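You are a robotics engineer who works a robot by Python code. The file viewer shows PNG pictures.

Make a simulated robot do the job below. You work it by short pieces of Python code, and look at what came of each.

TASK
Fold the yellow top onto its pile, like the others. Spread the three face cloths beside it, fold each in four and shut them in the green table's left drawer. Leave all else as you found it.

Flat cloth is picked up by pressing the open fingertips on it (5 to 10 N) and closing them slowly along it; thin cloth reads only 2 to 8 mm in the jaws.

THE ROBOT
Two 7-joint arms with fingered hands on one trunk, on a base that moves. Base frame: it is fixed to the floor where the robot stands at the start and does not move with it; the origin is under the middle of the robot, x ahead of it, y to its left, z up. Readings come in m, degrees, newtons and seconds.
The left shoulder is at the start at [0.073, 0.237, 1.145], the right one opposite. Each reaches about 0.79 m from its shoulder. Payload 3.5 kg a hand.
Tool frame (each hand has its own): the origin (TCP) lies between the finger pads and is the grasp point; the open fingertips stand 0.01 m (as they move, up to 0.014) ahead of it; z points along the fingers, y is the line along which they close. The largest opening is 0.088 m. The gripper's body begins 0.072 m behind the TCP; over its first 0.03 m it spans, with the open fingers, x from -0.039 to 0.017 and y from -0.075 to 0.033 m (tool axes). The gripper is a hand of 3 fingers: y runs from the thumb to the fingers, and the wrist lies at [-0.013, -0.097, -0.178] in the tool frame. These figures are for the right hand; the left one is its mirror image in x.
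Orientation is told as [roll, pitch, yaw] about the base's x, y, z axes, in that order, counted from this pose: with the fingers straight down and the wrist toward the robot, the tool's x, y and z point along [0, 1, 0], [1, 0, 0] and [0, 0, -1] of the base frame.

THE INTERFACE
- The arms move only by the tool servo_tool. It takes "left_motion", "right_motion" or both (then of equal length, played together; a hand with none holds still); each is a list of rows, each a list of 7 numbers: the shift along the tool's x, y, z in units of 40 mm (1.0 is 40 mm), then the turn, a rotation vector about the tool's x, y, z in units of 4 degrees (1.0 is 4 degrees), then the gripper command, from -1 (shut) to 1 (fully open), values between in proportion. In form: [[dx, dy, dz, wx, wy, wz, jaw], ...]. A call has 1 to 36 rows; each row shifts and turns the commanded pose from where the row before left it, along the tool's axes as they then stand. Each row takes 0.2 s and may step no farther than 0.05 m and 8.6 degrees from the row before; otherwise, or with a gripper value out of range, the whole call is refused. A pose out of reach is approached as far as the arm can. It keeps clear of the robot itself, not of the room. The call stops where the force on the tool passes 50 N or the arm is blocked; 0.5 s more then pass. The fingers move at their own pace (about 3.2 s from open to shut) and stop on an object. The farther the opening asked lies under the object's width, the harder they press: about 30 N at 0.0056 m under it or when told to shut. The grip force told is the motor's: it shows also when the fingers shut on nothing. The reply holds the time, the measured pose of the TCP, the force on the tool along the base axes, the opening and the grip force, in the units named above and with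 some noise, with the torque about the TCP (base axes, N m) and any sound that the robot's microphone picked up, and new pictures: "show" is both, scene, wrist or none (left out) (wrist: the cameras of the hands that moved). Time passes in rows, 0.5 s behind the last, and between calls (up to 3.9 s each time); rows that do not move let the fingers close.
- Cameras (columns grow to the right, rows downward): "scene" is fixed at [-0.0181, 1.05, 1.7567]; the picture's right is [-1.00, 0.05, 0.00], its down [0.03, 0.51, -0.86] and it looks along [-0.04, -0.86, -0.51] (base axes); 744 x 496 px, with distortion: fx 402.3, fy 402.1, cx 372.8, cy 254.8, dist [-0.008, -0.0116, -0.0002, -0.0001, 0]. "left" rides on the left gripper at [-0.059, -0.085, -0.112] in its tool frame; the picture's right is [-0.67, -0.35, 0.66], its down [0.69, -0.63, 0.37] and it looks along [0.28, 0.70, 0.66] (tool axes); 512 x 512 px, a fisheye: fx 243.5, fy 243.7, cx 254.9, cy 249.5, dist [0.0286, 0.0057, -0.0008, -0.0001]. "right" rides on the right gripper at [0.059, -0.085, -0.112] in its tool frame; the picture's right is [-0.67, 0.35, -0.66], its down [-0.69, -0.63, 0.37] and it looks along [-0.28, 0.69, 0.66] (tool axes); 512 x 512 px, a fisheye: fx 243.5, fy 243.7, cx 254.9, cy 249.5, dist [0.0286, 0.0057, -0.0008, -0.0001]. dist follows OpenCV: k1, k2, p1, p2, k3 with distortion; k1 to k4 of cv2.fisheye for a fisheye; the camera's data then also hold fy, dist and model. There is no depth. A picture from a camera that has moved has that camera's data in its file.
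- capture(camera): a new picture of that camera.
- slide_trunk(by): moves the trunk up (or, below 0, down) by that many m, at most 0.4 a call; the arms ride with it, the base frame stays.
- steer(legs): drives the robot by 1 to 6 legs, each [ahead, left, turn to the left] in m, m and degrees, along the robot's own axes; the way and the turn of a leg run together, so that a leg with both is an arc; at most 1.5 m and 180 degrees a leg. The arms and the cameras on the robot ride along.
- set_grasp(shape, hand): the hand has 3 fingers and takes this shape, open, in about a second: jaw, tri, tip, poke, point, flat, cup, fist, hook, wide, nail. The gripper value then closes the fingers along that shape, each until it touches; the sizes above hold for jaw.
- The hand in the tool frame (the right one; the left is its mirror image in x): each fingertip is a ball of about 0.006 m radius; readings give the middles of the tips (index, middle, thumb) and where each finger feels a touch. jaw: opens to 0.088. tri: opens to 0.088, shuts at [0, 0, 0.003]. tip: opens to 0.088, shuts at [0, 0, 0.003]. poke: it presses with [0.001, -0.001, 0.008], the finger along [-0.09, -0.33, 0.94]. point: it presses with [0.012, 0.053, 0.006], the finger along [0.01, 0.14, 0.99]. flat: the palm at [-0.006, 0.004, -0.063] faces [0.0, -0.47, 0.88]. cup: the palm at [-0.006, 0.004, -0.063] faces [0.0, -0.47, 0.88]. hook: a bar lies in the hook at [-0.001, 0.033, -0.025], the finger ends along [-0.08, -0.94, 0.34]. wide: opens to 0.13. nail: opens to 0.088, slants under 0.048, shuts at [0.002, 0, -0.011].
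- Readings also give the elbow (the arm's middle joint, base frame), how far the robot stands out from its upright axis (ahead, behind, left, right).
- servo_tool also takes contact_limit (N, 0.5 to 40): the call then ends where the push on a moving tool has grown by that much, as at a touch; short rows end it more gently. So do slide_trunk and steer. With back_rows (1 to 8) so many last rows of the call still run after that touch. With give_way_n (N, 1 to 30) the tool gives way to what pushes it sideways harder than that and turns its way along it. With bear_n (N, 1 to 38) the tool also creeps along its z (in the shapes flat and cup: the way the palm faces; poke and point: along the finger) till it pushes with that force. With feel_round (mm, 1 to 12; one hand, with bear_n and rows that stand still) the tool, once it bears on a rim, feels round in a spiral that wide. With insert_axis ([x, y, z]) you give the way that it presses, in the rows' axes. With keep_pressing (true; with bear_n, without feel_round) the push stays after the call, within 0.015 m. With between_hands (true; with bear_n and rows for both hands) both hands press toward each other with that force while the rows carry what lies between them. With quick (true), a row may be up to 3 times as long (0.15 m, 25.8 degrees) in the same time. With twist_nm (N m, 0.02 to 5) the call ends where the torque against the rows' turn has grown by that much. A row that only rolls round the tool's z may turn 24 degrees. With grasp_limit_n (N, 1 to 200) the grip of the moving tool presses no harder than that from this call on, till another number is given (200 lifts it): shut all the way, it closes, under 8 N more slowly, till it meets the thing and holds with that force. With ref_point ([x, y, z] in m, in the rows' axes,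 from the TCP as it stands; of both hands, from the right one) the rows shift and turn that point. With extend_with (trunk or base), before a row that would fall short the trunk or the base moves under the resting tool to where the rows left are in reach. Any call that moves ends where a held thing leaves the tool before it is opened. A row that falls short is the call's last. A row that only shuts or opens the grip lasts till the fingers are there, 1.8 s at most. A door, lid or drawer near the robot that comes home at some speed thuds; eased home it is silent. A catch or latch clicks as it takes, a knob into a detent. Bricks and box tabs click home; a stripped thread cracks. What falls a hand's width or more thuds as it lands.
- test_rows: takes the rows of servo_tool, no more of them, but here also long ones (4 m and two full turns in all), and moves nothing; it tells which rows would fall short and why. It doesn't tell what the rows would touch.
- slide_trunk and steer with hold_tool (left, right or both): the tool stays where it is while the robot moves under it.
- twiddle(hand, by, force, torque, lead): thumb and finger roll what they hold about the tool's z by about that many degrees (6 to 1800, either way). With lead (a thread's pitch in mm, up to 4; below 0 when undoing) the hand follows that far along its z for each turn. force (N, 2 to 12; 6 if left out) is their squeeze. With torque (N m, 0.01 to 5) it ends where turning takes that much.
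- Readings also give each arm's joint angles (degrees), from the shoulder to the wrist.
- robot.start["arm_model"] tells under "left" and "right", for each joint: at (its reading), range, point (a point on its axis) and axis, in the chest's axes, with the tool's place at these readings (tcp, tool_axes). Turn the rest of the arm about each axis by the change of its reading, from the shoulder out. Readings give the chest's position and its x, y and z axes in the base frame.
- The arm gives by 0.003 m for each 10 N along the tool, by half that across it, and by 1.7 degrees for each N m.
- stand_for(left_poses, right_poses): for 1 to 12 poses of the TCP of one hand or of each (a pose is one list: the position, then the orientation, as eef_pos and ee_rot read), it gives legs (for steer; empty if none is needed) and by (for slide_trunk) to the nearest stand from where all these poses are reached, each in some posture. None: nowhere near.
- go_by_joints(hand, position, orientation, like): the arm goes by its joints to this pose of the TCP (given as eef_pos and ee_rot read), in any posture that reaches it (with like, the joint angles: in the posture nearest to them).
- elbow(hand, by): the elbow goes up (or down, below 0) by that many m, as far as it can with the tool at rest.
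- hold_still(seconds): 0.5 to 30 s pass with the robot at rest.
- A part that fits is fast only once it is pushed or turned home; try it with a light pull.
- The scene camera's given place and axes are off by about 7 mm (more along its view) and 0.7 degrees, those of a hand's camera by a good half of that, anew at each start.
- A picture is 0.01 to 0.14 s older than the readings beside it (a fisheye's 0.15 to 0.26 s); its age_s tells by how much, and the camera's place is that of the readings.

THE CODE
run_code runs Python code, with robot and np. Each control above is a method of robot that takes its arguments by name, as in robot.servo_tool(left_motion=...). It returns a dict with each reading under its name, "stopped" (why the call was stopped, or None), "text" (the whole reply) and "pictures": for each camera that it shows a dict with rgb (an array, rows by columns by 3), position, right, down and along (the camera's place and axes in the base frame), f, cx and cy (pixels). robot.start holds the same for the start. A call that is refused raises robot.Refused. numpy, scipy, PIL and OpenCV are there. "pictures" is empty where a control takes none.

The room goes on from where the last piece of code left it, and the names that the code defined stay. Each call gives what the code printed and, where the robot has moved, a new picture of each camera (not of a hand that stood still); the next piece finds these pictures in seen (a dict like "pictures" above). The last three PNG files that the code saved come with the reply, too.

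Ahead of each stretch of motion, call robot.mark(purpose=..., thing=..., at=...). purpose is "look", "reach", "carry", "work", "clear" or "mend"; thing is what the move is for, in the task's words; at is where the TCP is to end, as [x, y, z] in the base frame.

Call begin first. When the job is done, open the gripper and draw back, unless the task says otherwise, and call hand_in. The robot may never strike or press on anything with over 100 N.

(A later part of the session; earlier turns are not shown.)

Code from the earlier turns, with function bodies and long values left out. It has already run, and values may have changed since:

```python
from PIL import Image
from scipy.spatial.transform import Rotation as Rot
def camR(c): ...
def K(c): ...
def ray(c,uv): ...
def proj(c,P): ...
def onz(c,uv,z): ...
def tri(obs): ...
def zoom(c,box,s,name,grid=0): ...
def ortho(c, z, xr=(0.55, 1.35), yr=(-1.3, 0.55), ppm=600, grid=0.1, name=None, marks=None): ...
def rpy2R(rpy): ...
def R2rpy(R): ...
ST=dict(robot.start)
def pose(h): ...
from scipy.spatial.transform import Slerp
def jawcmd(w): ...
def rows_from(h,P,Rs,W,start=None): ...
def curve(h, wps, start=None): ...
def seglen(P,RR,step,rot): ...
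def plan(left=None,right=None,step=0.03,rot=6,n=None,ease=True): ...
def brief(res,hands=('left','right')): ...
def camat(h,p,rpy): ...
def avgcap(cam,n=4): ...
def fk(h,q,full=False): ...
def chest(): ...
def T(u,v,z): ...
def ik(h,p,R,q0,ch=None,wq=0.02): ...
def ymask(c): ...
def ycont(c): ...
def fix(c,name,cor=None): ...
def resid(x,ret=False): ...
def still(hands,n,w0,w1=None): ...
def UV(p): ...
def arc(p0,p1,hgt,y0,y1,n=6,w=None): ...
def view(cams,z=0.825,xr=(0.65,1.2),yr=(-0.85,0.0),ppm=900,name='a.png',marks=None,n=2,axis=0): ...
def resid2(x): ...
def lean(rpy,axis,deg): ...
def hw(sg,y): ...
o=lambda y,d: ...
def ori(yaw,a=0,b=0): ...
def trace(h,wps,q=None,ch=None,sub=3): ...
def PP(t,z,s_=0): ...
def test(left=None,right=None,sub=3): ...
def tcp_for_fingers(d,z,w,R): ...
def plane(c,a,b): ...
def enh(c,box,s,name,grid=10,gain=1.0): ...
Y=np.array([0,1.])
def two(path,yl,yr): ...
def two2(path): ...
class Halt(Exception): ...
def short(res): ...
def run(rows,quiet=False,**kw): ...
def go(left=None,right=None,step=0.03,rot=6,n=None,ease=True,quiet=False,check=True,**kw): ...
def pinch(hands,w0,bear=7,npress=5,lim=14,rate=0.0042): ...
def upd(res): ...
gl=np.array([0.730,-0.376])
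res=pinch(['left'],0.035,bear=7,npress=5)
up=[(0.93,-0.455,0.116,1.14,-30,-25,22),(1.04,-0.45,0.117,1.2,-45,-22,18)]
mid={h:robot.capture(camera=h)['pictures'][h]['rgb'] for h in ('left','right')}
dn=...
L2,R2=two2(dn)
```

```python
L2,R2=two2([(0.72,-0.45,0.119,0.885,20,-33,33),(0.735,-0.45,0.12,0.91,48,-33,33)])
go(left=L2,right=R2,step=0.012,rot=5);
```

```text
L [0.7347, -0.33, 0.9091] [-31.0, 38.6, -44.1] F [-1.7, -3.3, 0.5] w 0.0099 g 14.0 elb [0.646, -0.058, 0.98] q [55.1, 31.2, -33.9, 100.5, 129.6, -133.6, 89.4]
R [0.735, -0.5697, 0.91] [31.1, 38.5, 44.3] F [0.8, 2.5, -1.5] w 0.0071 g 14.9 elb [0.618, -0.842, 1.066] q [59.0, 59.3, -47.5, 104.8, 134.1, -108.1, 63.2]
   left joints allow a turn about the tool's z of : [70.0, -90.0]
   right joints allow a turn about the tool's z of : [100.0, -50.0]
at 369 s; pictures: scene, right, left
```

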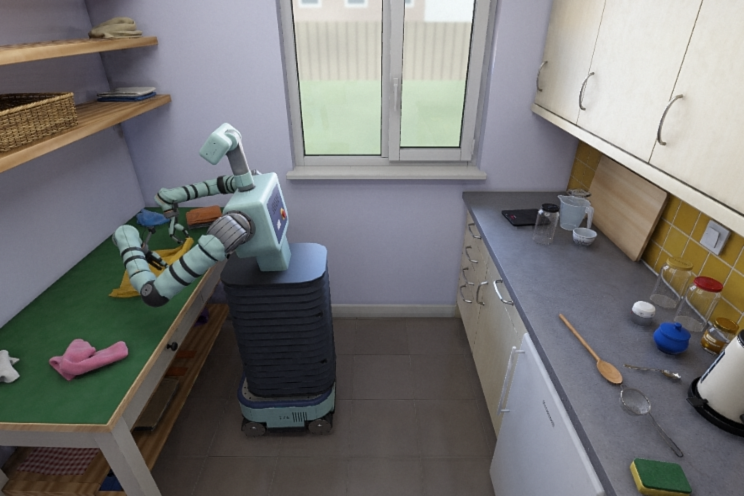

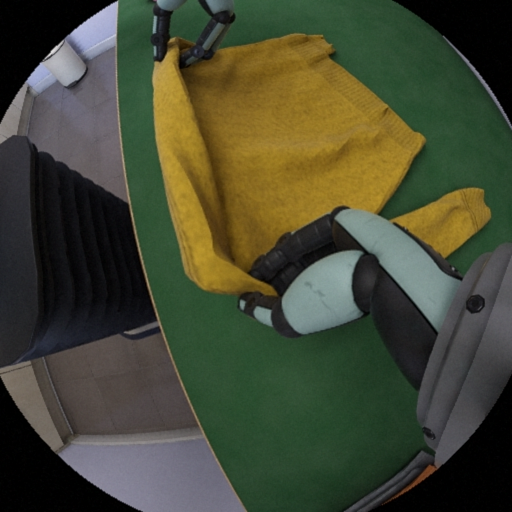

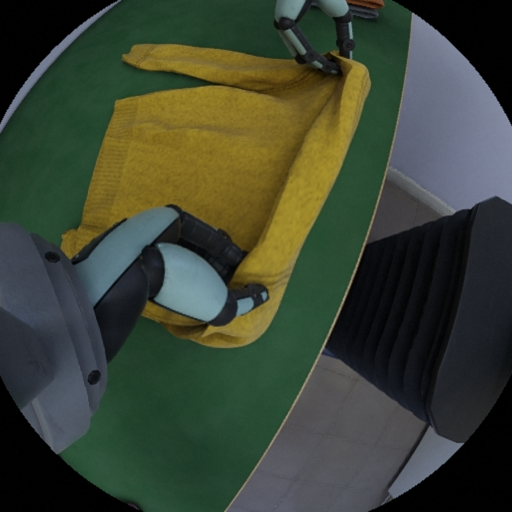

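```python
L2,R2=two2([(0.69,-0.45,0.12,0.905,48,-33,33),(0.69,-0.45,0.12,0.868,48,-33,33),(0.72,-0.45,0.12,0.853,42,-33,33),(0.752,-0.45,0.119,0.846,32,-33,33)])
go(left=L2,right=R2,step=0.012,rot=5);
```

```text
L [0.7516, -0.3318, 0.8465] [-19.1, 26.5, -37.5] F [-1.9, -1.5, 1.5] w 0.0099 g 13.7 elb [0.598, -0.083, 0.916] q [42.1, 22.2, -27.1, 105.5, 101.0, -131.7, 74.9]
R [0.7512, -0.5695, 0.8459] [18.9, 26.4, 37.4] F [-1.1, 1.9, 1.3] w 0.0071 g 14.3 elb [0.589, -0.847, 1.02] q [47.1, 56.5, -42.4, 110.2, 107.4, -96.1, 55.0]
   left joints allow a turn about the tool's z of : [90.0, -110.0]
   right joints allow a turn about the tool's z of : [120.0, -80.0]
at 372 s; pictures: scene, right, left
```

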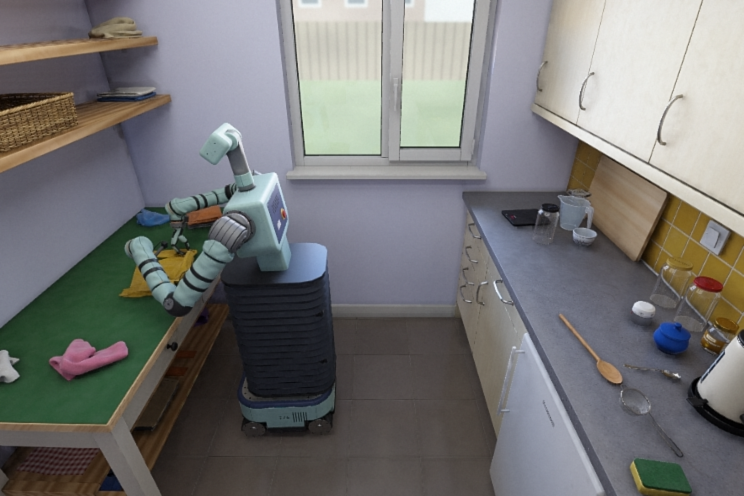

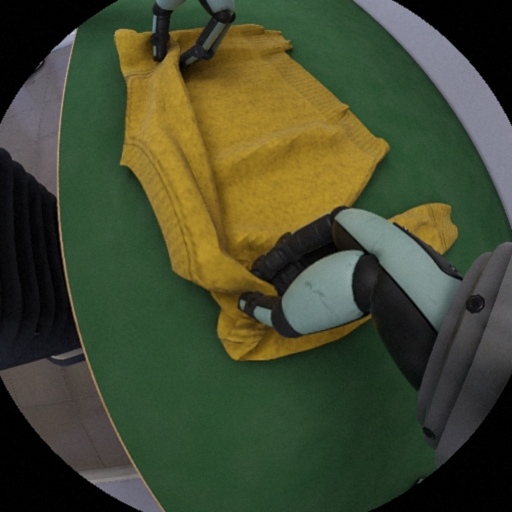

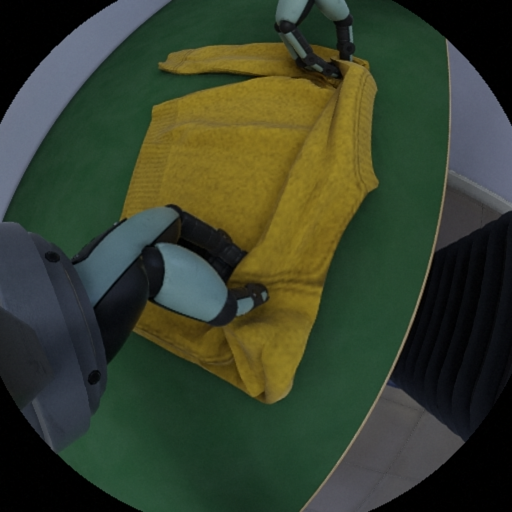

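```python
L2,R2=two2([(0.738,-0.45,0.119,0.848,30,-33,33)]); go(left=L2,right=R2,n=2,quiet=True)
run(still(['left','right'],5,0.008,0.036),quiet=True)
go(left=[([0.745,-0.325,0.895],lean([0,0,-35],Y,20)),([0.82,-0.24,1.0],[0,0,-40])],right=[([0.745,-0.575,0.895],lean([0,0,35],Y,20)),([0.83,-0.68,1.0],[0,0,35])],step=0.025)
cs=view(['left','right'],ppm=1400,xr=(0.63,1.08),yr=(-0.72,-0.22),z=0.828,axis=1)
```

```text
L [0.8205, -0.2395, 1.0002] [0.1, -0.1, -39.9] F [-1.8, 0.0, 0.3] w 0.0347 g 0.1 elb [0.62, -0.035, 0.961] q [47.5, 31.7, -6.0, 120.1, 103.3, -134.9, 58.4]
R [0.8299, -0.6793, 1.0] [0.1, 0.1, 35.2] F [0.0, 0.2, -0.1] w 0.0357 g 0.1 elb [0.536, -0.903, 1.084] q [40.4, 73.4, -13.9, 114.6, 106.7, -87.3, 32.1]
   left joints allow a turn about the tool's z of : [90.0, -80.0]
   right joints allow a turn about the tool's z of : [90.0, -80.0]
at 378 s; pictures: scene, right, left, a.png
```

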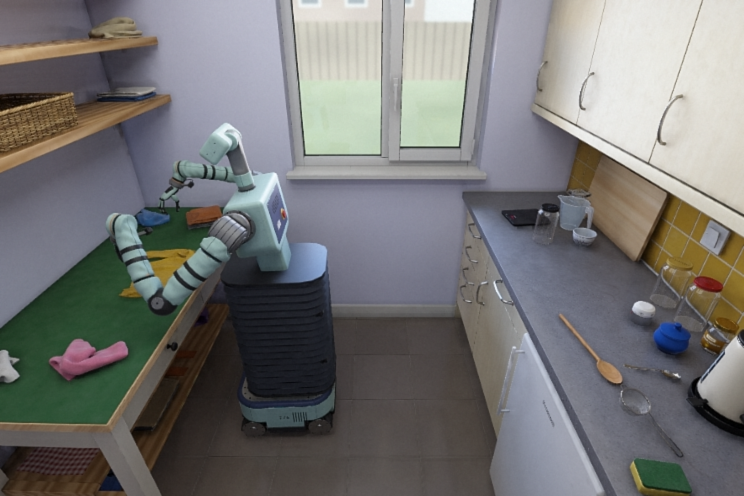

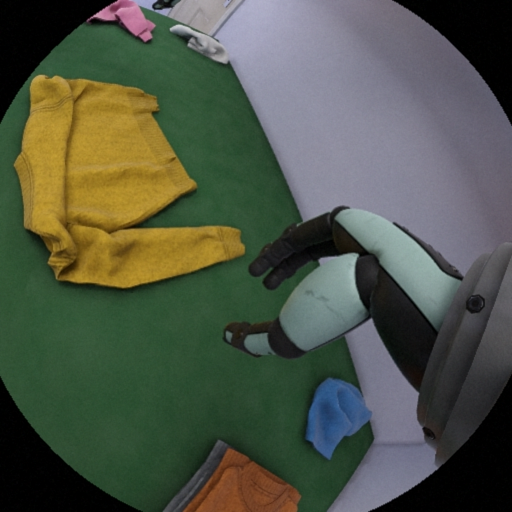

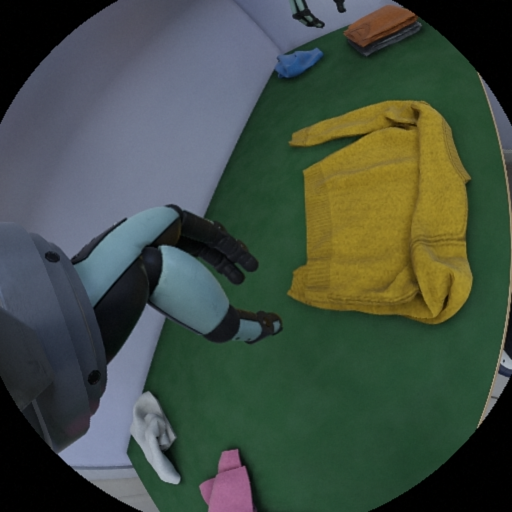

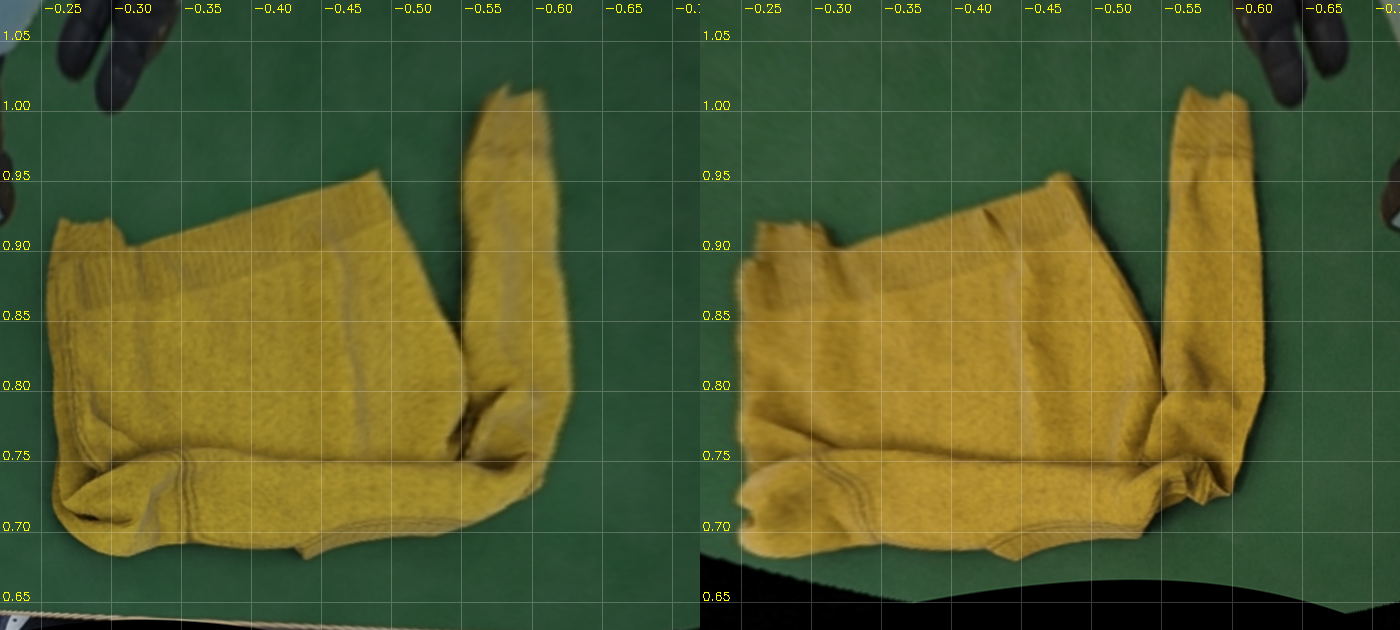

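```python
lc,rc=fix(avgcap('left',5),'left'),fix(avgcap('right',5),'right')
enh(lc,(280,215,480,335),6,'a.png'); enh(rc,(20,65,180,135),7,'b.png');
```

```text
at 378 s; pictures: a.png, b.png
```

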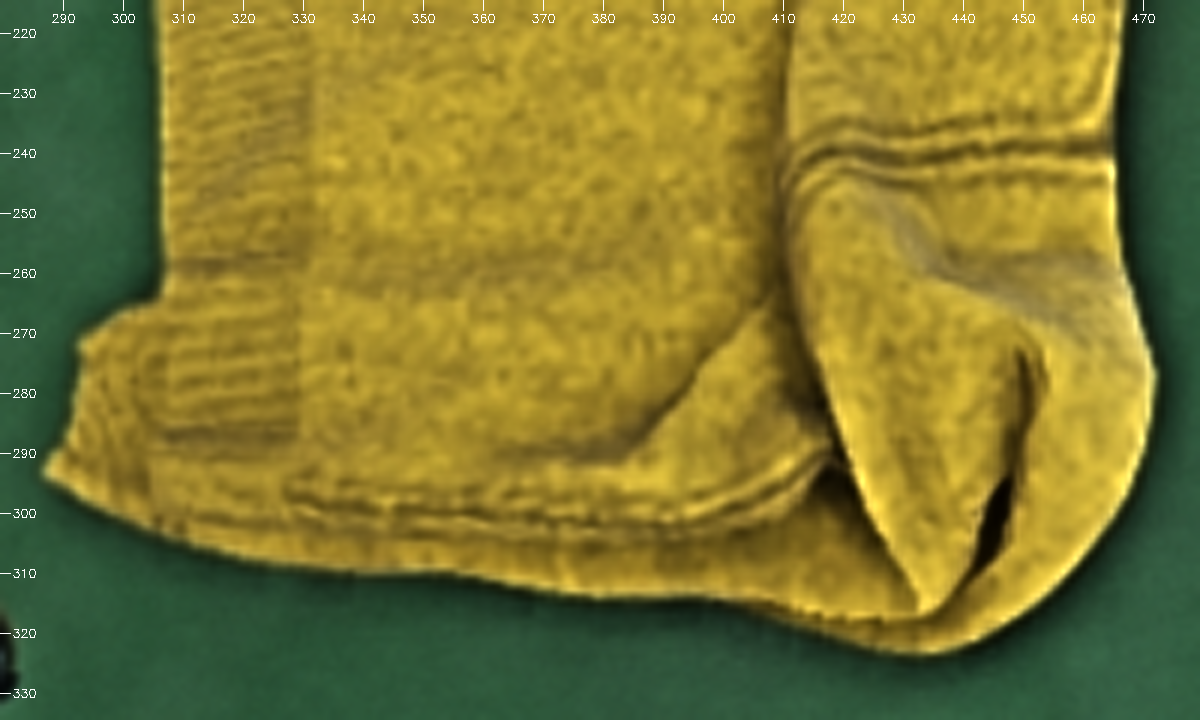

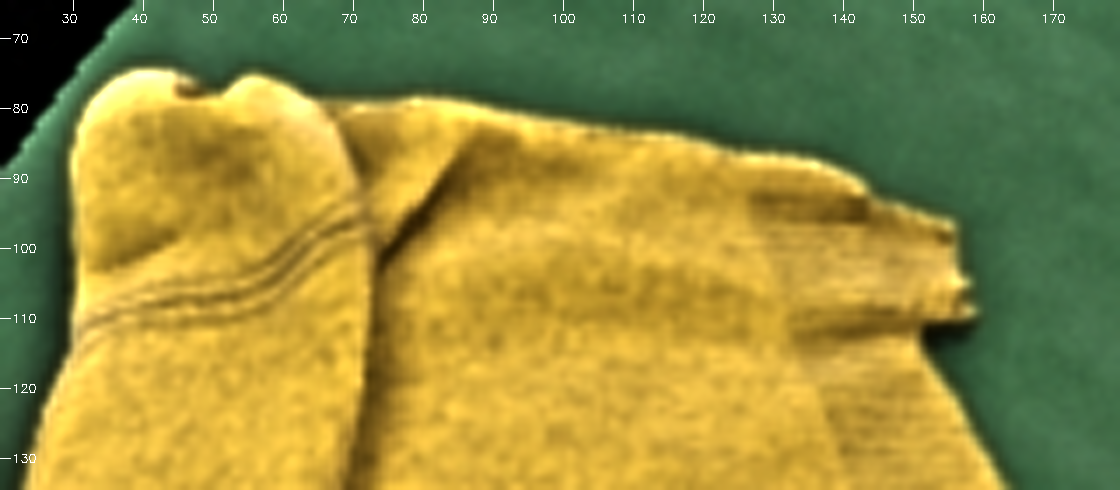

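```python
gl=np.array([0.9155,-0.282])
robot.mark(purpose='mend',thing='yellow top left sleeve',at=[*gl,0.835])
go(left=[([0.905,-0.275,0.9],[0,0,-75],0.048),([*gl,0.836],[0,0,-82])],step=0.018,quiet=True)
res=pinch(['left'],0.048,bear=6,npress=5)
if res['left_width']>0.002:
    go(left=[([0.92,-0.26,0.848],[0,0,-78]),([0.905,-0.19,0.86],[0,0,-55])],step=0.014)
```

```text
pressed [('left', 0.8318, 4.2)]
left [0.9157, -0.2833, 0.8312] w 0.0078 g 13.9 Fz 6.8 tips [[-0.0054, 0.0093, 0.0037], [0.0094, 0.0068, 0.0021], [-0.0004, -0.005, 0.0007]]
L [0.904, -0.1887, 0.8587] [0.3, 0.0, -55.1] F [-1.6, -0.2, 1.0] w 0.0075 g 14.1 elb [0.596, -0.079, 0.916] q [41.2, 19.9, 4.7, 88.2, 83.7, -114.1, -2.3]
   left joints allow a turn about the tool's z of : [100.0, -130.0]
at 390 s; pictures: scene, left
```

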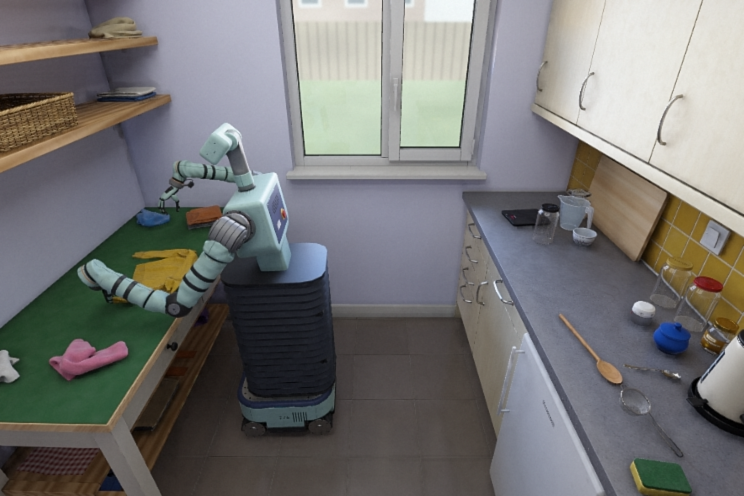

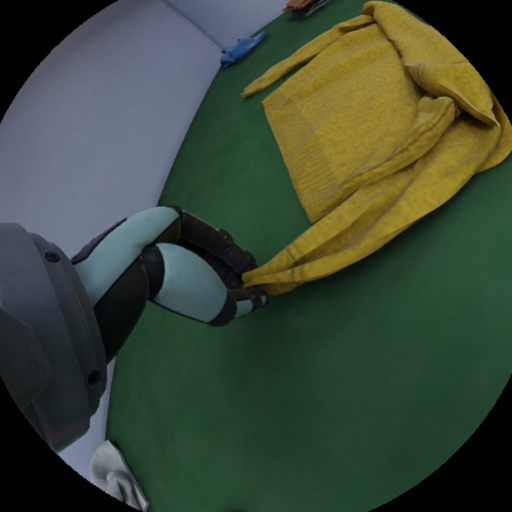

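```python
go(left=[([0.87,-0.115,0.865],[0,0,-35]),([0.835,-0.07,0.845],[0,0,-22])],step=0.016,quiet=True)
run(still(['left'],5,0.007,0.035),quiet=True)
go(left=[([0.835,-0.07,0.885],None),([0.86,-0.22,0.95],[0,0,-25],0.035)],right=[([0.85,-0.63,0.99],None),([0.9,-0.53,0.95],[0,0,22],0.035)],step=0.022,quiet=True)
res=upd(robot.elbow(hand='left',by=0.12)); brief(res)
cs=view(['left','right'],ppm=1100,xr=(0.63,1.08),yr=(-0.66,-0.03),z=0.828,axis=1)
```

```text
L [0.8606, -0.2193, 0.9499] [0.0, 0.2, -24.9] F [-0.3, 0.4, 2.7] w 0.0326 g 0.0 elb [0.608, 0.052, 1.049] q [54.1, 57.3, -34.6, 115.1, 83.8, -91.5, 60.1]
R [0.9003, -0.5299, 0.95] [-0.2, 0.0, 21.9] F [0.1, -0.6, 0.2] w 0.0354 g 0.1 elb [0.647, -0.796, 1.041] q [60.5, 47.3, -37.9, 105.4, 79.2, -95.4, 63.7]
at 401 s; pictures: scene, right, left, a.png
```

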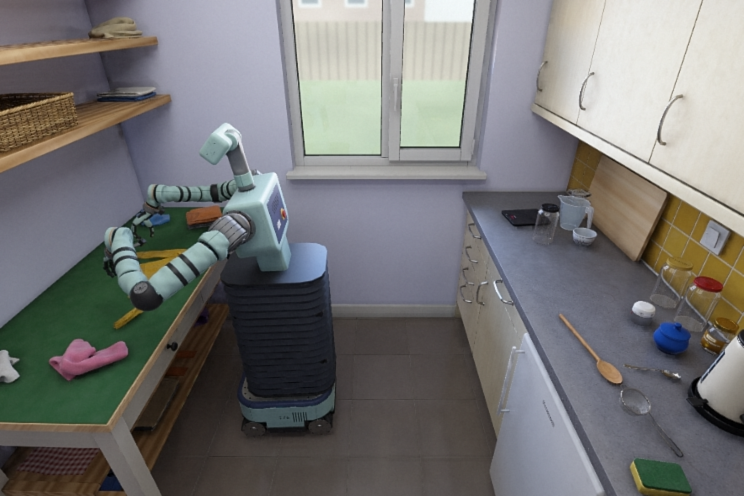

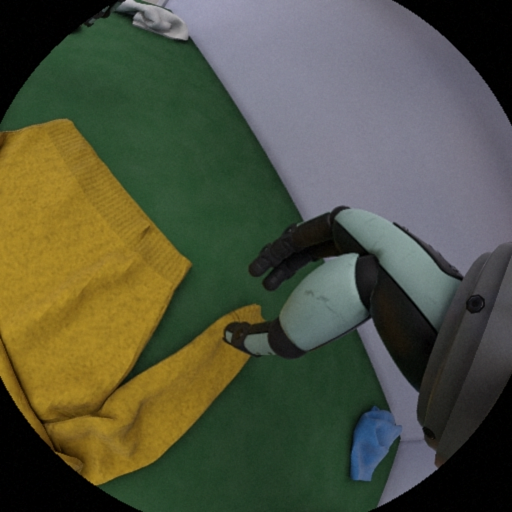

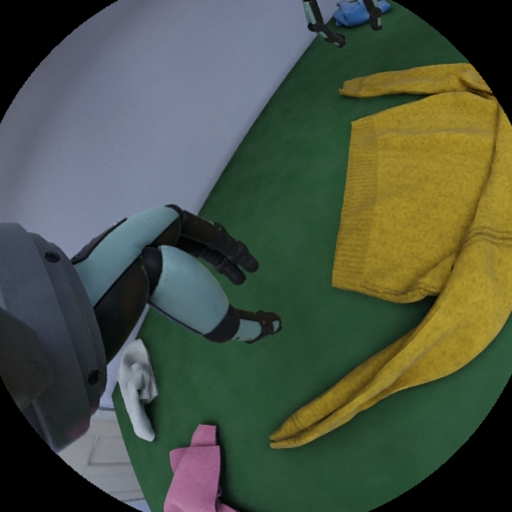

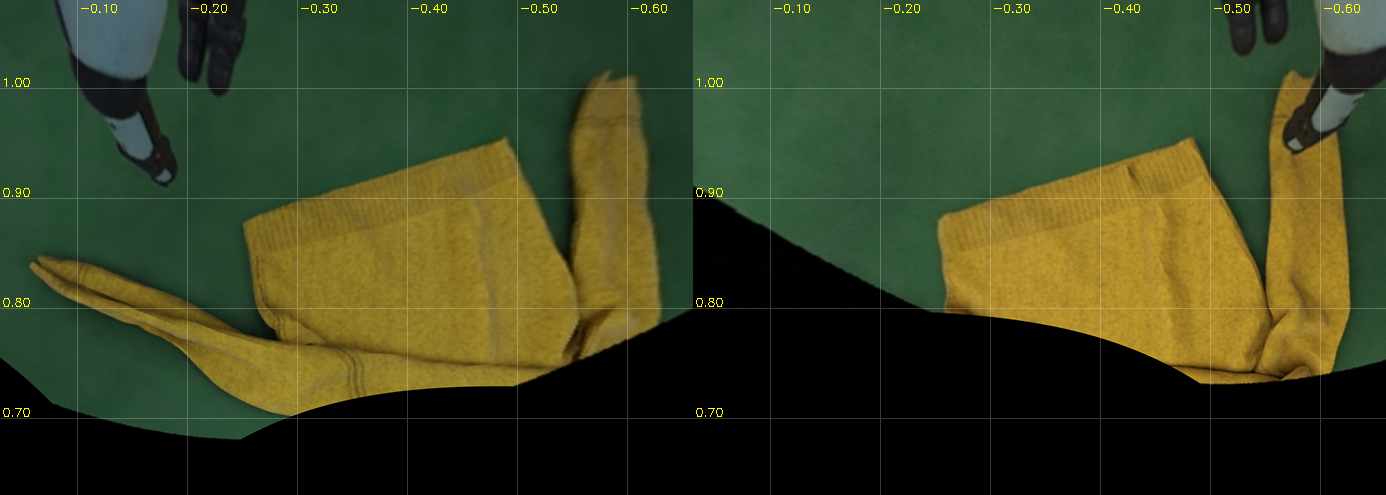

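```python
gl=np.array([0.857,-0.277]); gr=np.array([0.921,-0.480])
robot.mark(purpose='mend',thing='yellow top hem',at=[*gl,0.835])
go(left=[([0.857,-0.27,0.885],[0,0,-8],0.036),([*gl,0.836],[0,0,-5])],right=[([0.92,-0.485,0.885],[0,0,22],0.036),([*gr,0.836],[0,0,22])],step=0.018,quiet=True)
res=pinch(['left','right'],0.036,bear=7,npress=5)
def pair(path,hw_):
    Lw=[];Rw=[]
    for x,y,z,ang,d,a,b in path:
        n=np.array([-np.sin(np.radians(ang)),np.cos(np.radians(ang))])
        Lw.append(([x+hw_*n[0],y+hw_*n[1],z],lean([0,0,a],n,d))); Rw.append(([x-hw_*n[0],y-hw_*n[1],z],lean([0,0,b],n,d)))
    return Lw,Rw
if min(res['left_width'],res['right_width'])>0.002:
    L2,R2=pair([(0.86,-0.40,0.94,16,0,-12,28),(0.81,-0.445,1.05,13,0,-22,38),(0.80,-0.455,1.10,12,0,-25,42),(0.9,-0.44,1.05,12,-6,-15,32),(0.98,-0.423,0.96,12,-6,-10,22),(1.02,-0.415,0.845,12,0,-8,16)],0.111)
    go(left=L2,right=R2,step=0.022)
```

```text
pressed [('left', 0.8332, 7.2), ('right', 0.834, 7.8)]
left [0.8572, -0.2778, 0.8321] w 0.0102 g 14.4 Fz 7.4 tips [[-0.0057, 0.0093, 0.0013], [0.0093, 0.0084, 0.0007], [-0.0008, -0.0032, 0.0002]]
right [0.9217, -0.4792, 0.8327] w 0.0061 g 13.9 Fz 6.9 tips [[0.005, 0.0063, 0.0017], [-0.0092, 0.0058, 0.0015], [-0.0006, 0.001, -0.0022]]
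STOPPED: stopped in row 4 (right hand): the held thing left the tool; the commanded pose is now the measured one
L [0.8497, -0.2815, 0.8652] [-0.1, -0.2, -7.0] F [0.3, 1.9, -0.1] w 0.0065 g 14.3 elb [0.623, -0.005, 0.99] q [51.8, 42.5, -46.9, 114.1, 61.9, -102.0, 90.5]
R [0.9138, -0.4872, 0.8641] [-0.1, -0.2, 23.7] F [1.0, 0.3, -0.5] w 0.0 g 6.0 elb [0.646, -0.756, 0.996] q [56.4, 37.3, -43.7, 96.0, 64.5, -84.1, 57.4]
   left joints allow a turn about the tool's z of : [300.0, -40.0]
   right joints allow a turn about the tool's z of : [90.0, -110.0]
   stopped in row 4 (right hand) : the held thing left the tool; the commanded pose is now the measured one
Traceback (most recent call last):
  File "code81", line 14, in <module>
    go(left=L2,right=R2,step=0.022)
    ~~^^^^^^^^^^^^^^^^^^^^^^^^^^^^^
  File "code67", line 19, in go
    if res['stopped'] and 'contact_limit' not in kw: raise Halt(res['stopped'])
                                                     ^^^^^^^^^^^^^^^^^^^^^^^^^^
Halt: stopped in row 4 (right hand): the held thing left the tool; the commanded pose is now the measured one
at 410 s; pictures: scene, right, left
```

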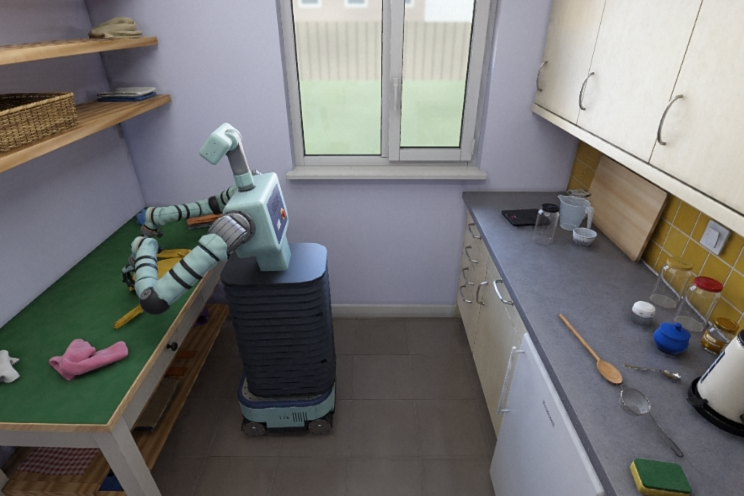

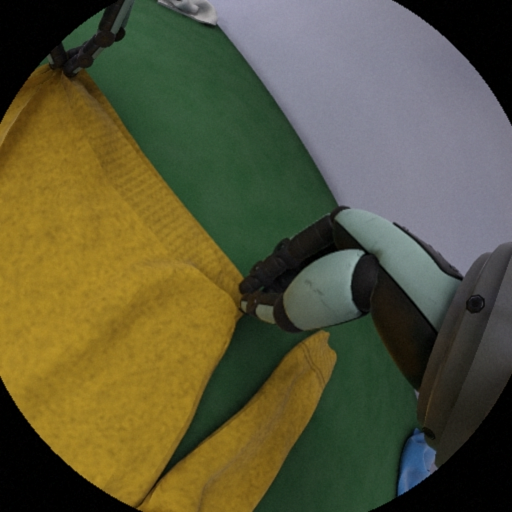

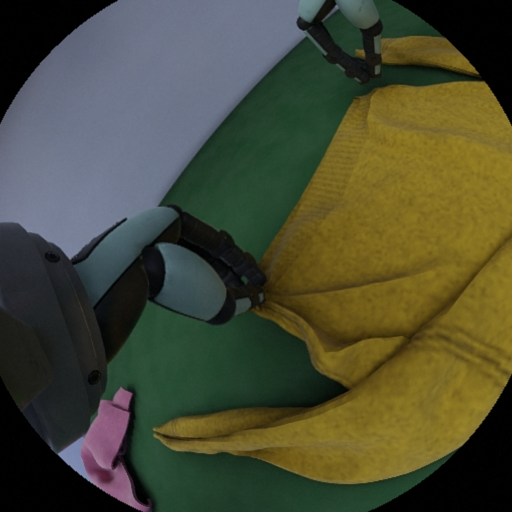

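```python
go(right=[([0.912,-0.487,0.868],None,0.045)],n=8,quiet=True)
cs=view(['left','right'],ppm=2000,xr=(0.83,1.0),yr=(-0.58,-0.36),z=0.827,axis=1)
```

```text
at 415 s; pictures: scene, right, left, a.png
```

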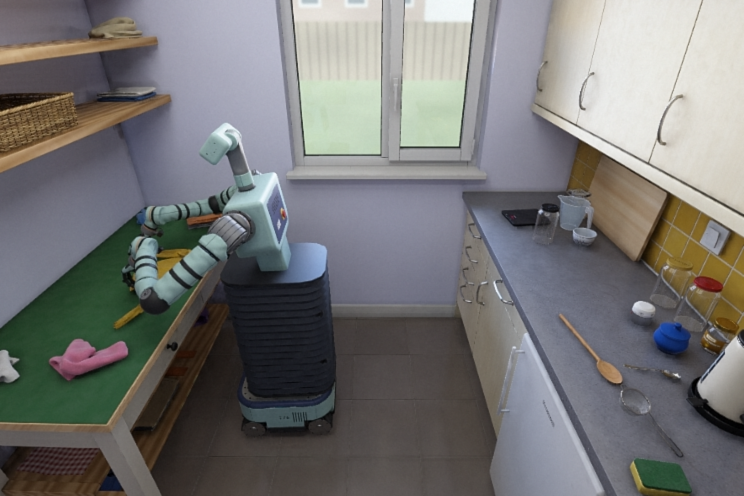

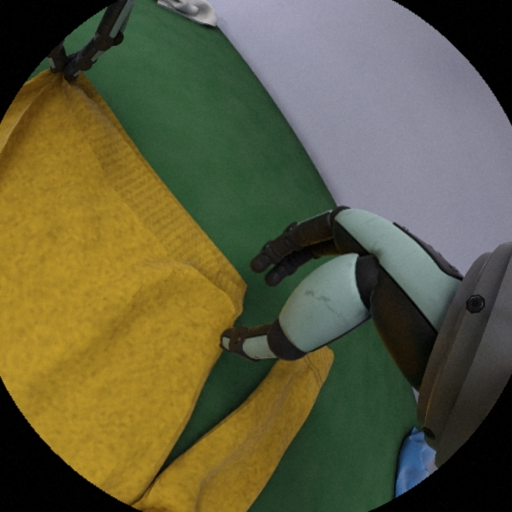

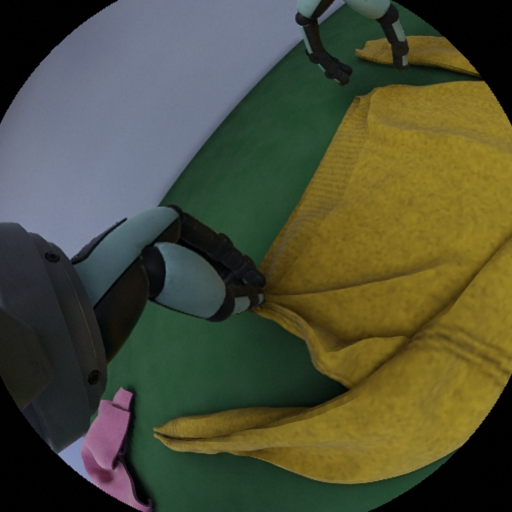

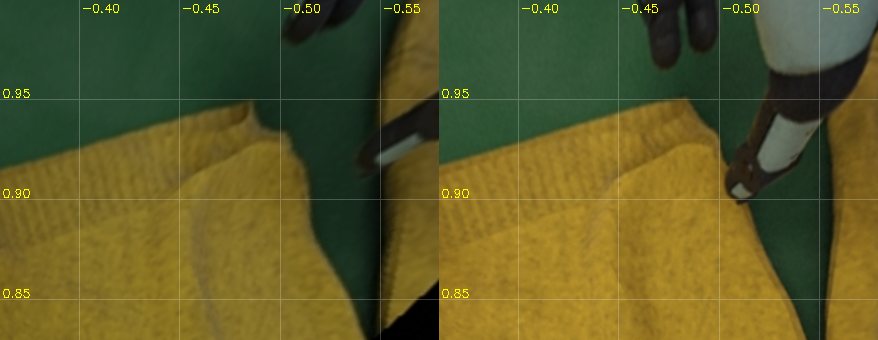

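```python
gr=np.array([0.906,-0.488])
go(right=[([0.907,-0.488,0.855],ori(58,-3),0.042),([*gr,0.836],ori(62,-3))],step=0.016,quiet=True)
res=pinch(['right'],0.042,bear=7,npress=5)
if res['right_width']>0.003:
    L2,R2=pair([(0.855,-0.40,0.94,15,0,-12,62),(0.81,-0.445,1.05,13,0,-22,60),(0.80,-0.455,1.10,12,0,-25,58),(0.895,-0.44,1.05,12,-6,-15,52),(0.97,-0.425,0.96,12,-6,-10,48),(1.008,-0.418,0.845,11,0,-8,46)],0.112)
    go(left=L2,right=R2,step=0.022)
```

```text
pressed [('right', 0.8343, 4.9)]
right [0.9062, -0.4873, 0.8321] w 0.0085 g 13.4 Fz 7.2 tips [[0.0058, 0.0105, 0.002], [-0.01, 0.0078, 0.0006], [0.0008, -0.0014, 0.0004]]
L [0.9862, -0.3082, 0.845] [0.3, -0.3, -8.0] F [-1.3, 1.2, 2.5] w 0.0024 g 14.2 elb [0.674, -0.09, 1.009] q [64.2, 28.1, -46.6, 73.8, 55.8, -80.2, 65.3]
R [1.0294, -0.5278, 0.8421] [-0.4, 0.2, 46.3] F [0.8, -0.6, 0.4] w 0.0075 g 14.1 elb [0.693, -0.689, 1.042] q [70.8, 27.6, -40.8, 43.9, 91.1, -66.0, -11.9]
   left joints allow a turn about the tool's z of : [70.0, -70.0]
   right joints allow a turn about the tool's z of : [100.0, -10.0]
at 431 s; pictures: scene, right, left
```

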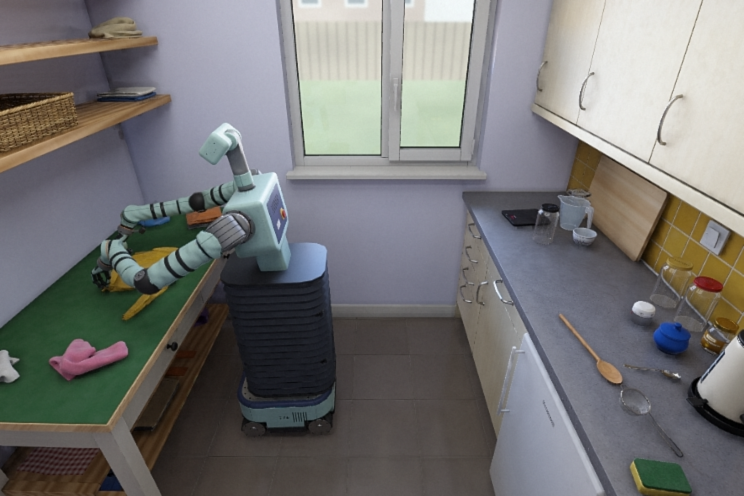

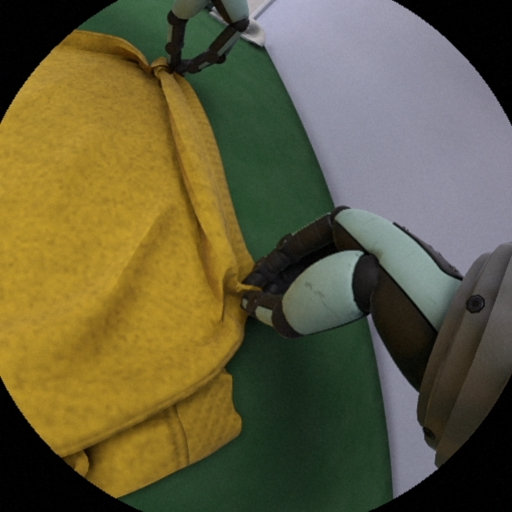

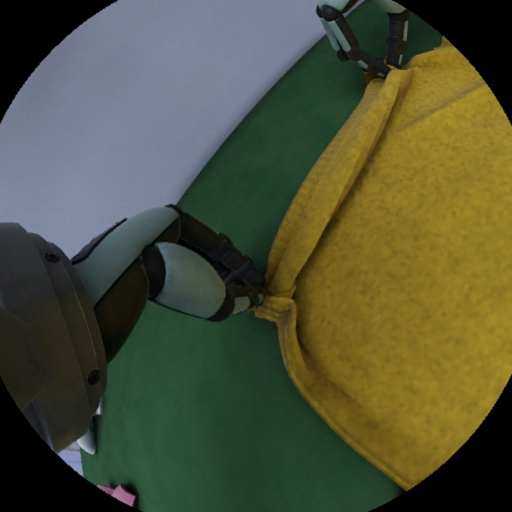

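```python
L2,R2=pair([(1.025,-0.414,0.858,11,-12,-8,44),(1.045,-0.41,0.846,11,-20,-8,42)],0.114)
go(left=L2,right=R2,step=0.012,quiet=True)
run(still(['left','right'],5,0.006,0.038),quiet=True)
go(left=[([1.025,-0.295,0.89],None),([0.85,-0.17,0.99],[0,0,-42])],right=[([1.062,-0.524,0.89],None),([0.87,-0.67,0.99],[0,0,30])],step=0.025,quiet=True)
cs=view(['left','right'],ppm=1100,xr=(0.63,1.12),yr=(-0.69,-0.03),z=0.828,axis=1)
```

```text
at 440 s; pictures: scene, right, left, a.png
```

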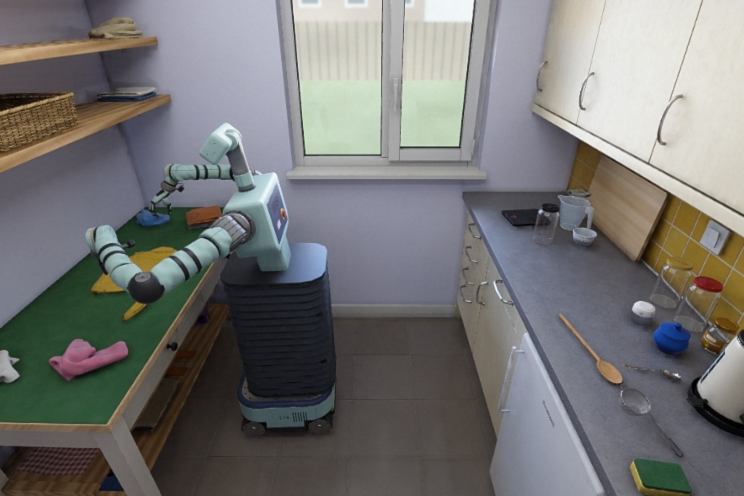

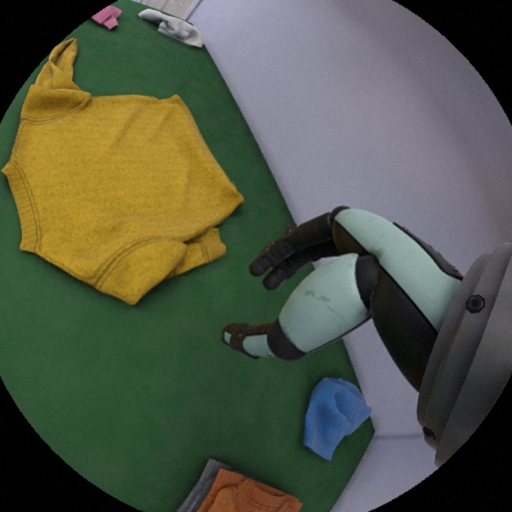

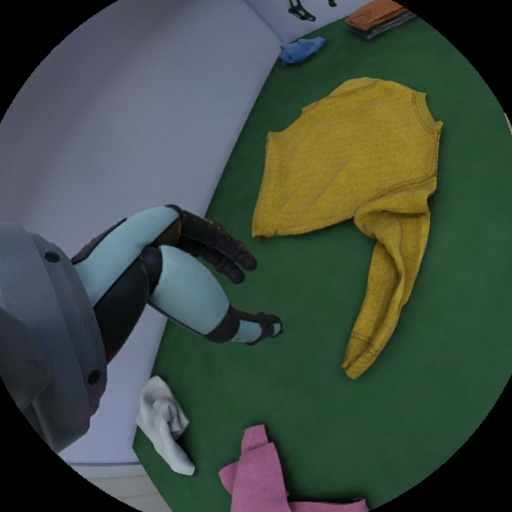

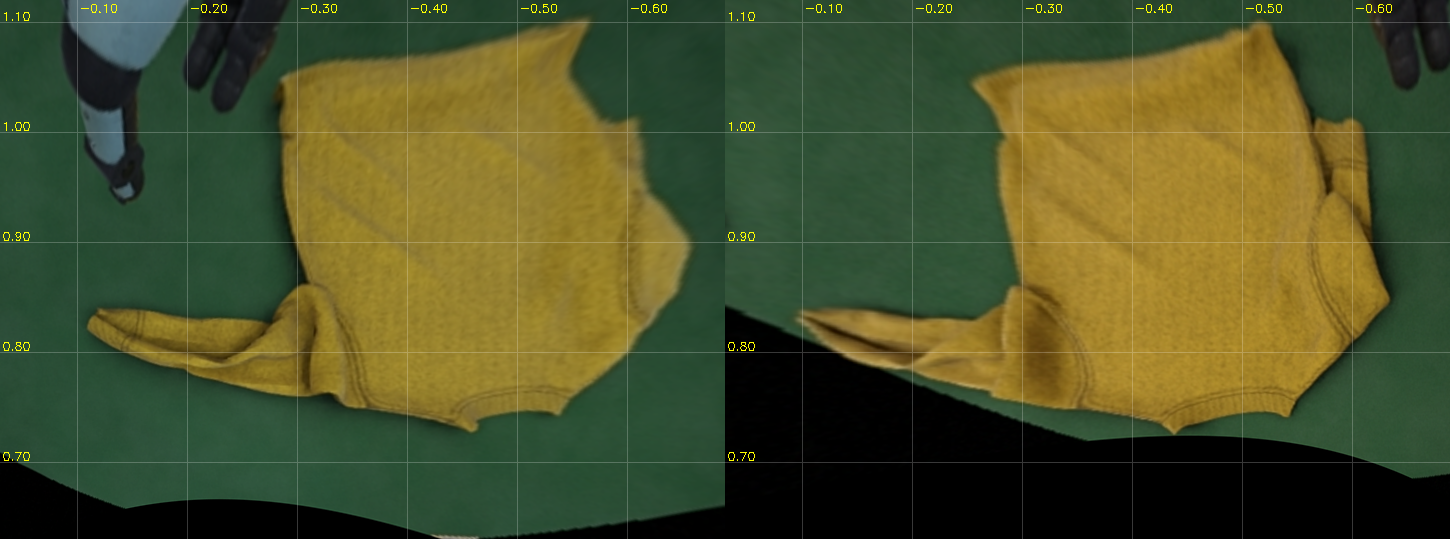

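```python
res=upd(robot.steer(legs=[[0.035,0,0]])); print(res['robot x, y, heading'],res['stopped'])
O=np.array([0.744,-0.487]); th=np.radians(14); eu=np.array([np.cos(th),np.sin(th)]); ev=np.array([-np.sin(th),np.cos(th)])
gl=np.array([0.822,-0.135]); gr=np.array([0.979,-0.594])
robot.mark(purpose='reach',thing='yellow top cuffs',at=[*gl,0.835])
go(left=[([0.825,-0.138,0.9],[0,0,-18],0.048),([*gl,0.836],ori(-12,-2))],right=[([0.975,-0.6,0.9],[0,0,5],0.04),([*gr,0.836],ori(0,-3))],step=0.018,quiet=True)
res=pinch(['left','right'],{'left':0.048,'right':0.04},bear=7,npress=5)
```

```text
[0.3726, -0.3952, -0.1] None
pressed [('left', 0.833, 5.4), ('right', 0.8347, 6.0)]
left [0.8209, -0.1342, 0.8307] w 0.0099 g 14.0 Fz 7.5 tips [[-0.0054, 0.0108, 0.0016], [0.009, 0.0109, 0.0023], [-0.0008, -0.0055, 0.0011]]
right [0.9783, -0.5945, 0.8327] w 0.0051 g 13.6 Fz 6.5 tips [[0.006, 0.0079, 0.002], [-0.0092, 0.0049, 0.0013], [0.0017, -0.0032, 0.0008]]
at 453 s; pictures: scene, right, left
```

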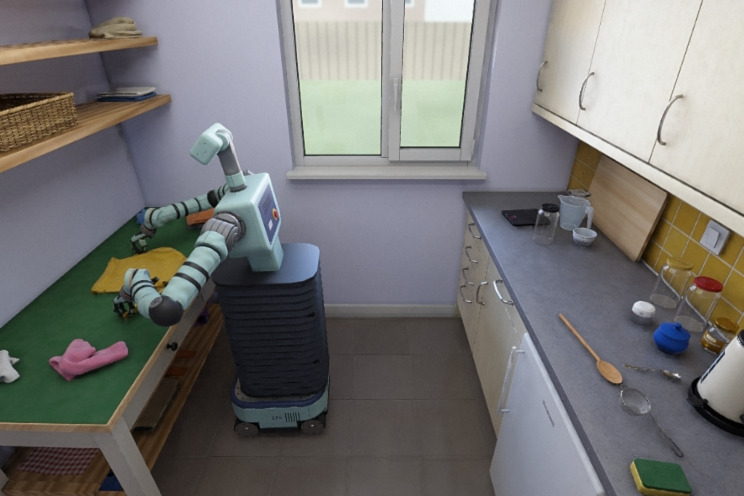

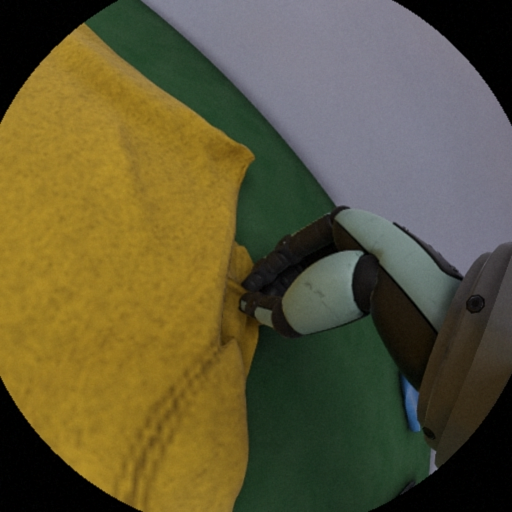

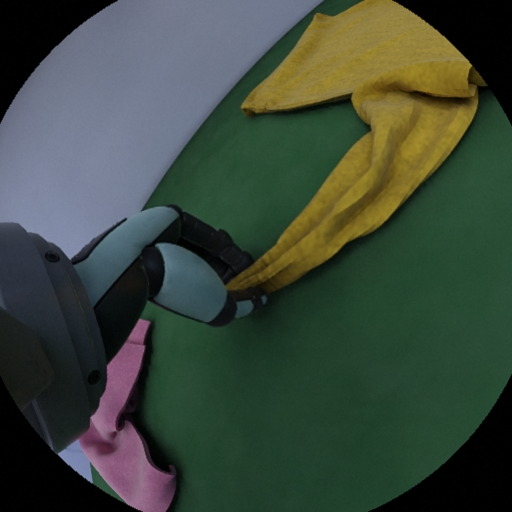

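```python
robot.mark(purpose='work',thing='yellow top sleeves',at=T(0.24,0.35,0.88).tolist())
go(left=[(T(0.19,0.335,0.86),ori(-15)),(T(0.235,0.35,0.875),ori(-25))],right=[(T(0.235,-0.23,0.85),ori(-10)),(T(0.235,-0.335,0.87),ori(-30))],step=0.014)
cs=view(['scene'],ppm=1000,xr=(0.63,1.15),yr=(-0.85,-0.03),z=0.828,axis=1)
```

```text
L [0.8883, -0.0914, 0.8731] [0.0, 0.1, -24.7] F [-1.4, -0.3, 1.5] w 0.0092 g 13.6 elb [0.561, 0.115, 1.079] q [39.3, 75.4, -37.4, 108.9, 82.4, -58.8, 33.4]
R [1.0539, -0.7555, 0.8663] [0.3, 0.1, -30.2] F [1.0, 0.2, -0.3] w 0.0048 g 13.7 elb [0.683, -0.797, 1.047] q [61.9, 48.2, -41.4, 64.3, 60.2, -82.5, 79.9]
   left joints allow a turn about the tool's z of : [130.0, -90.0]
   right joints allow a turn about the tool's z of : [50.0, -70.0]
at 458 s; pictures: scene, right, left, a.png
```

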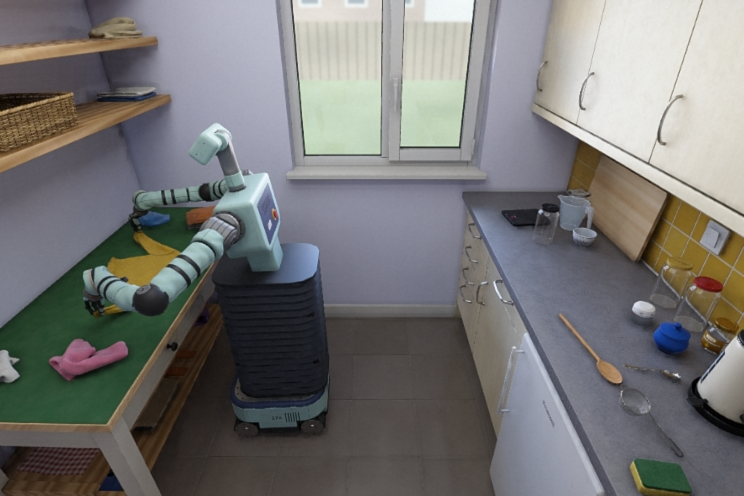

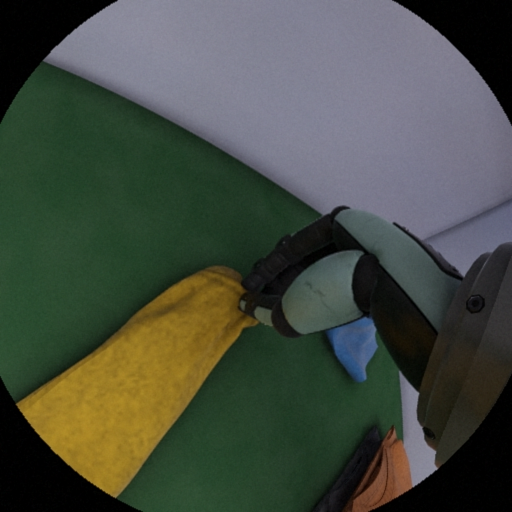

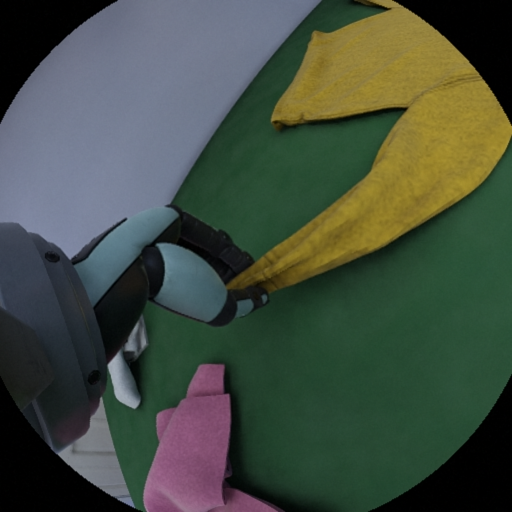

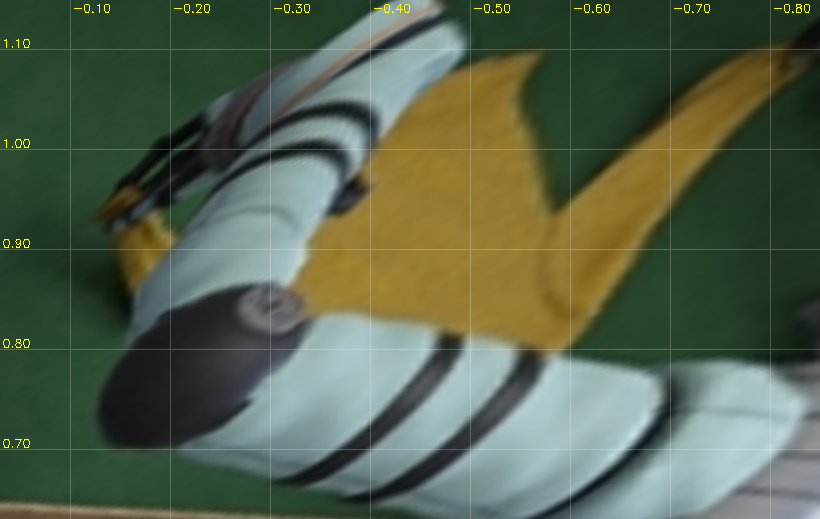

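```python
def arcR(p0,p1,hgt,Ra,Rb,n=6):
    p0=np.array(p0,float);p1=np.array(p1,float); sl=Slerp([0,1],Rot.from_matrix([Ra,Rb])); out=[]
    for f in np.linspace(0,np.pi,n+1)[1:]:
        t=0.75*(1-np.cos(f))/2+0.25*f/np.pi
        out.append((p0+(p1-p0)*t+np.array([0,0,hgt*np.sin(f)]),sl(f/np.pi).as_matrix()))
    return out
p,R=pose('left'); end=T(0.265,-0.015,0.845)
robot.mark(purpose='work',thing='yellow top left sleeve',at=end.tolist())
go(left=arcR(p,end,0.125,R,lean([0,0,-92],Y,-18)),step=0.024)
run(still(['left'],5,0.008,0.036),quiet=True)
go(left=[(end+[0,0.005,0.05],None),([0.86,-0.24,0.99],[0,0,-42],0.036)],step=0.025,quiet=True)
cs=view(['left'],ppm=1200,xr=(0.68,1.15),yr=(-0.8,-0.22),z=0.828,axis=1,marks=[T(s_,v,0) for s_ in (0,0.175,0.35) for v in (-0.135,-0.08,0,0.08,0.135)])
```

```text
L [1.0029, -0.4376, 0.8446] [18.3, 0.5, -92.3] F [-1.2, 1.0, 3.5] w 0.0092 g 14.2 elb [0.729, -0.167, 1.031] q [73.3, 15.6, -48.1, 51.2, 95.1, -65.8, -45.3]
   left joints allow a turn about the tool's z of : [20.0, -130.0]
at 470 s; pictures: scene, left, a.png
```

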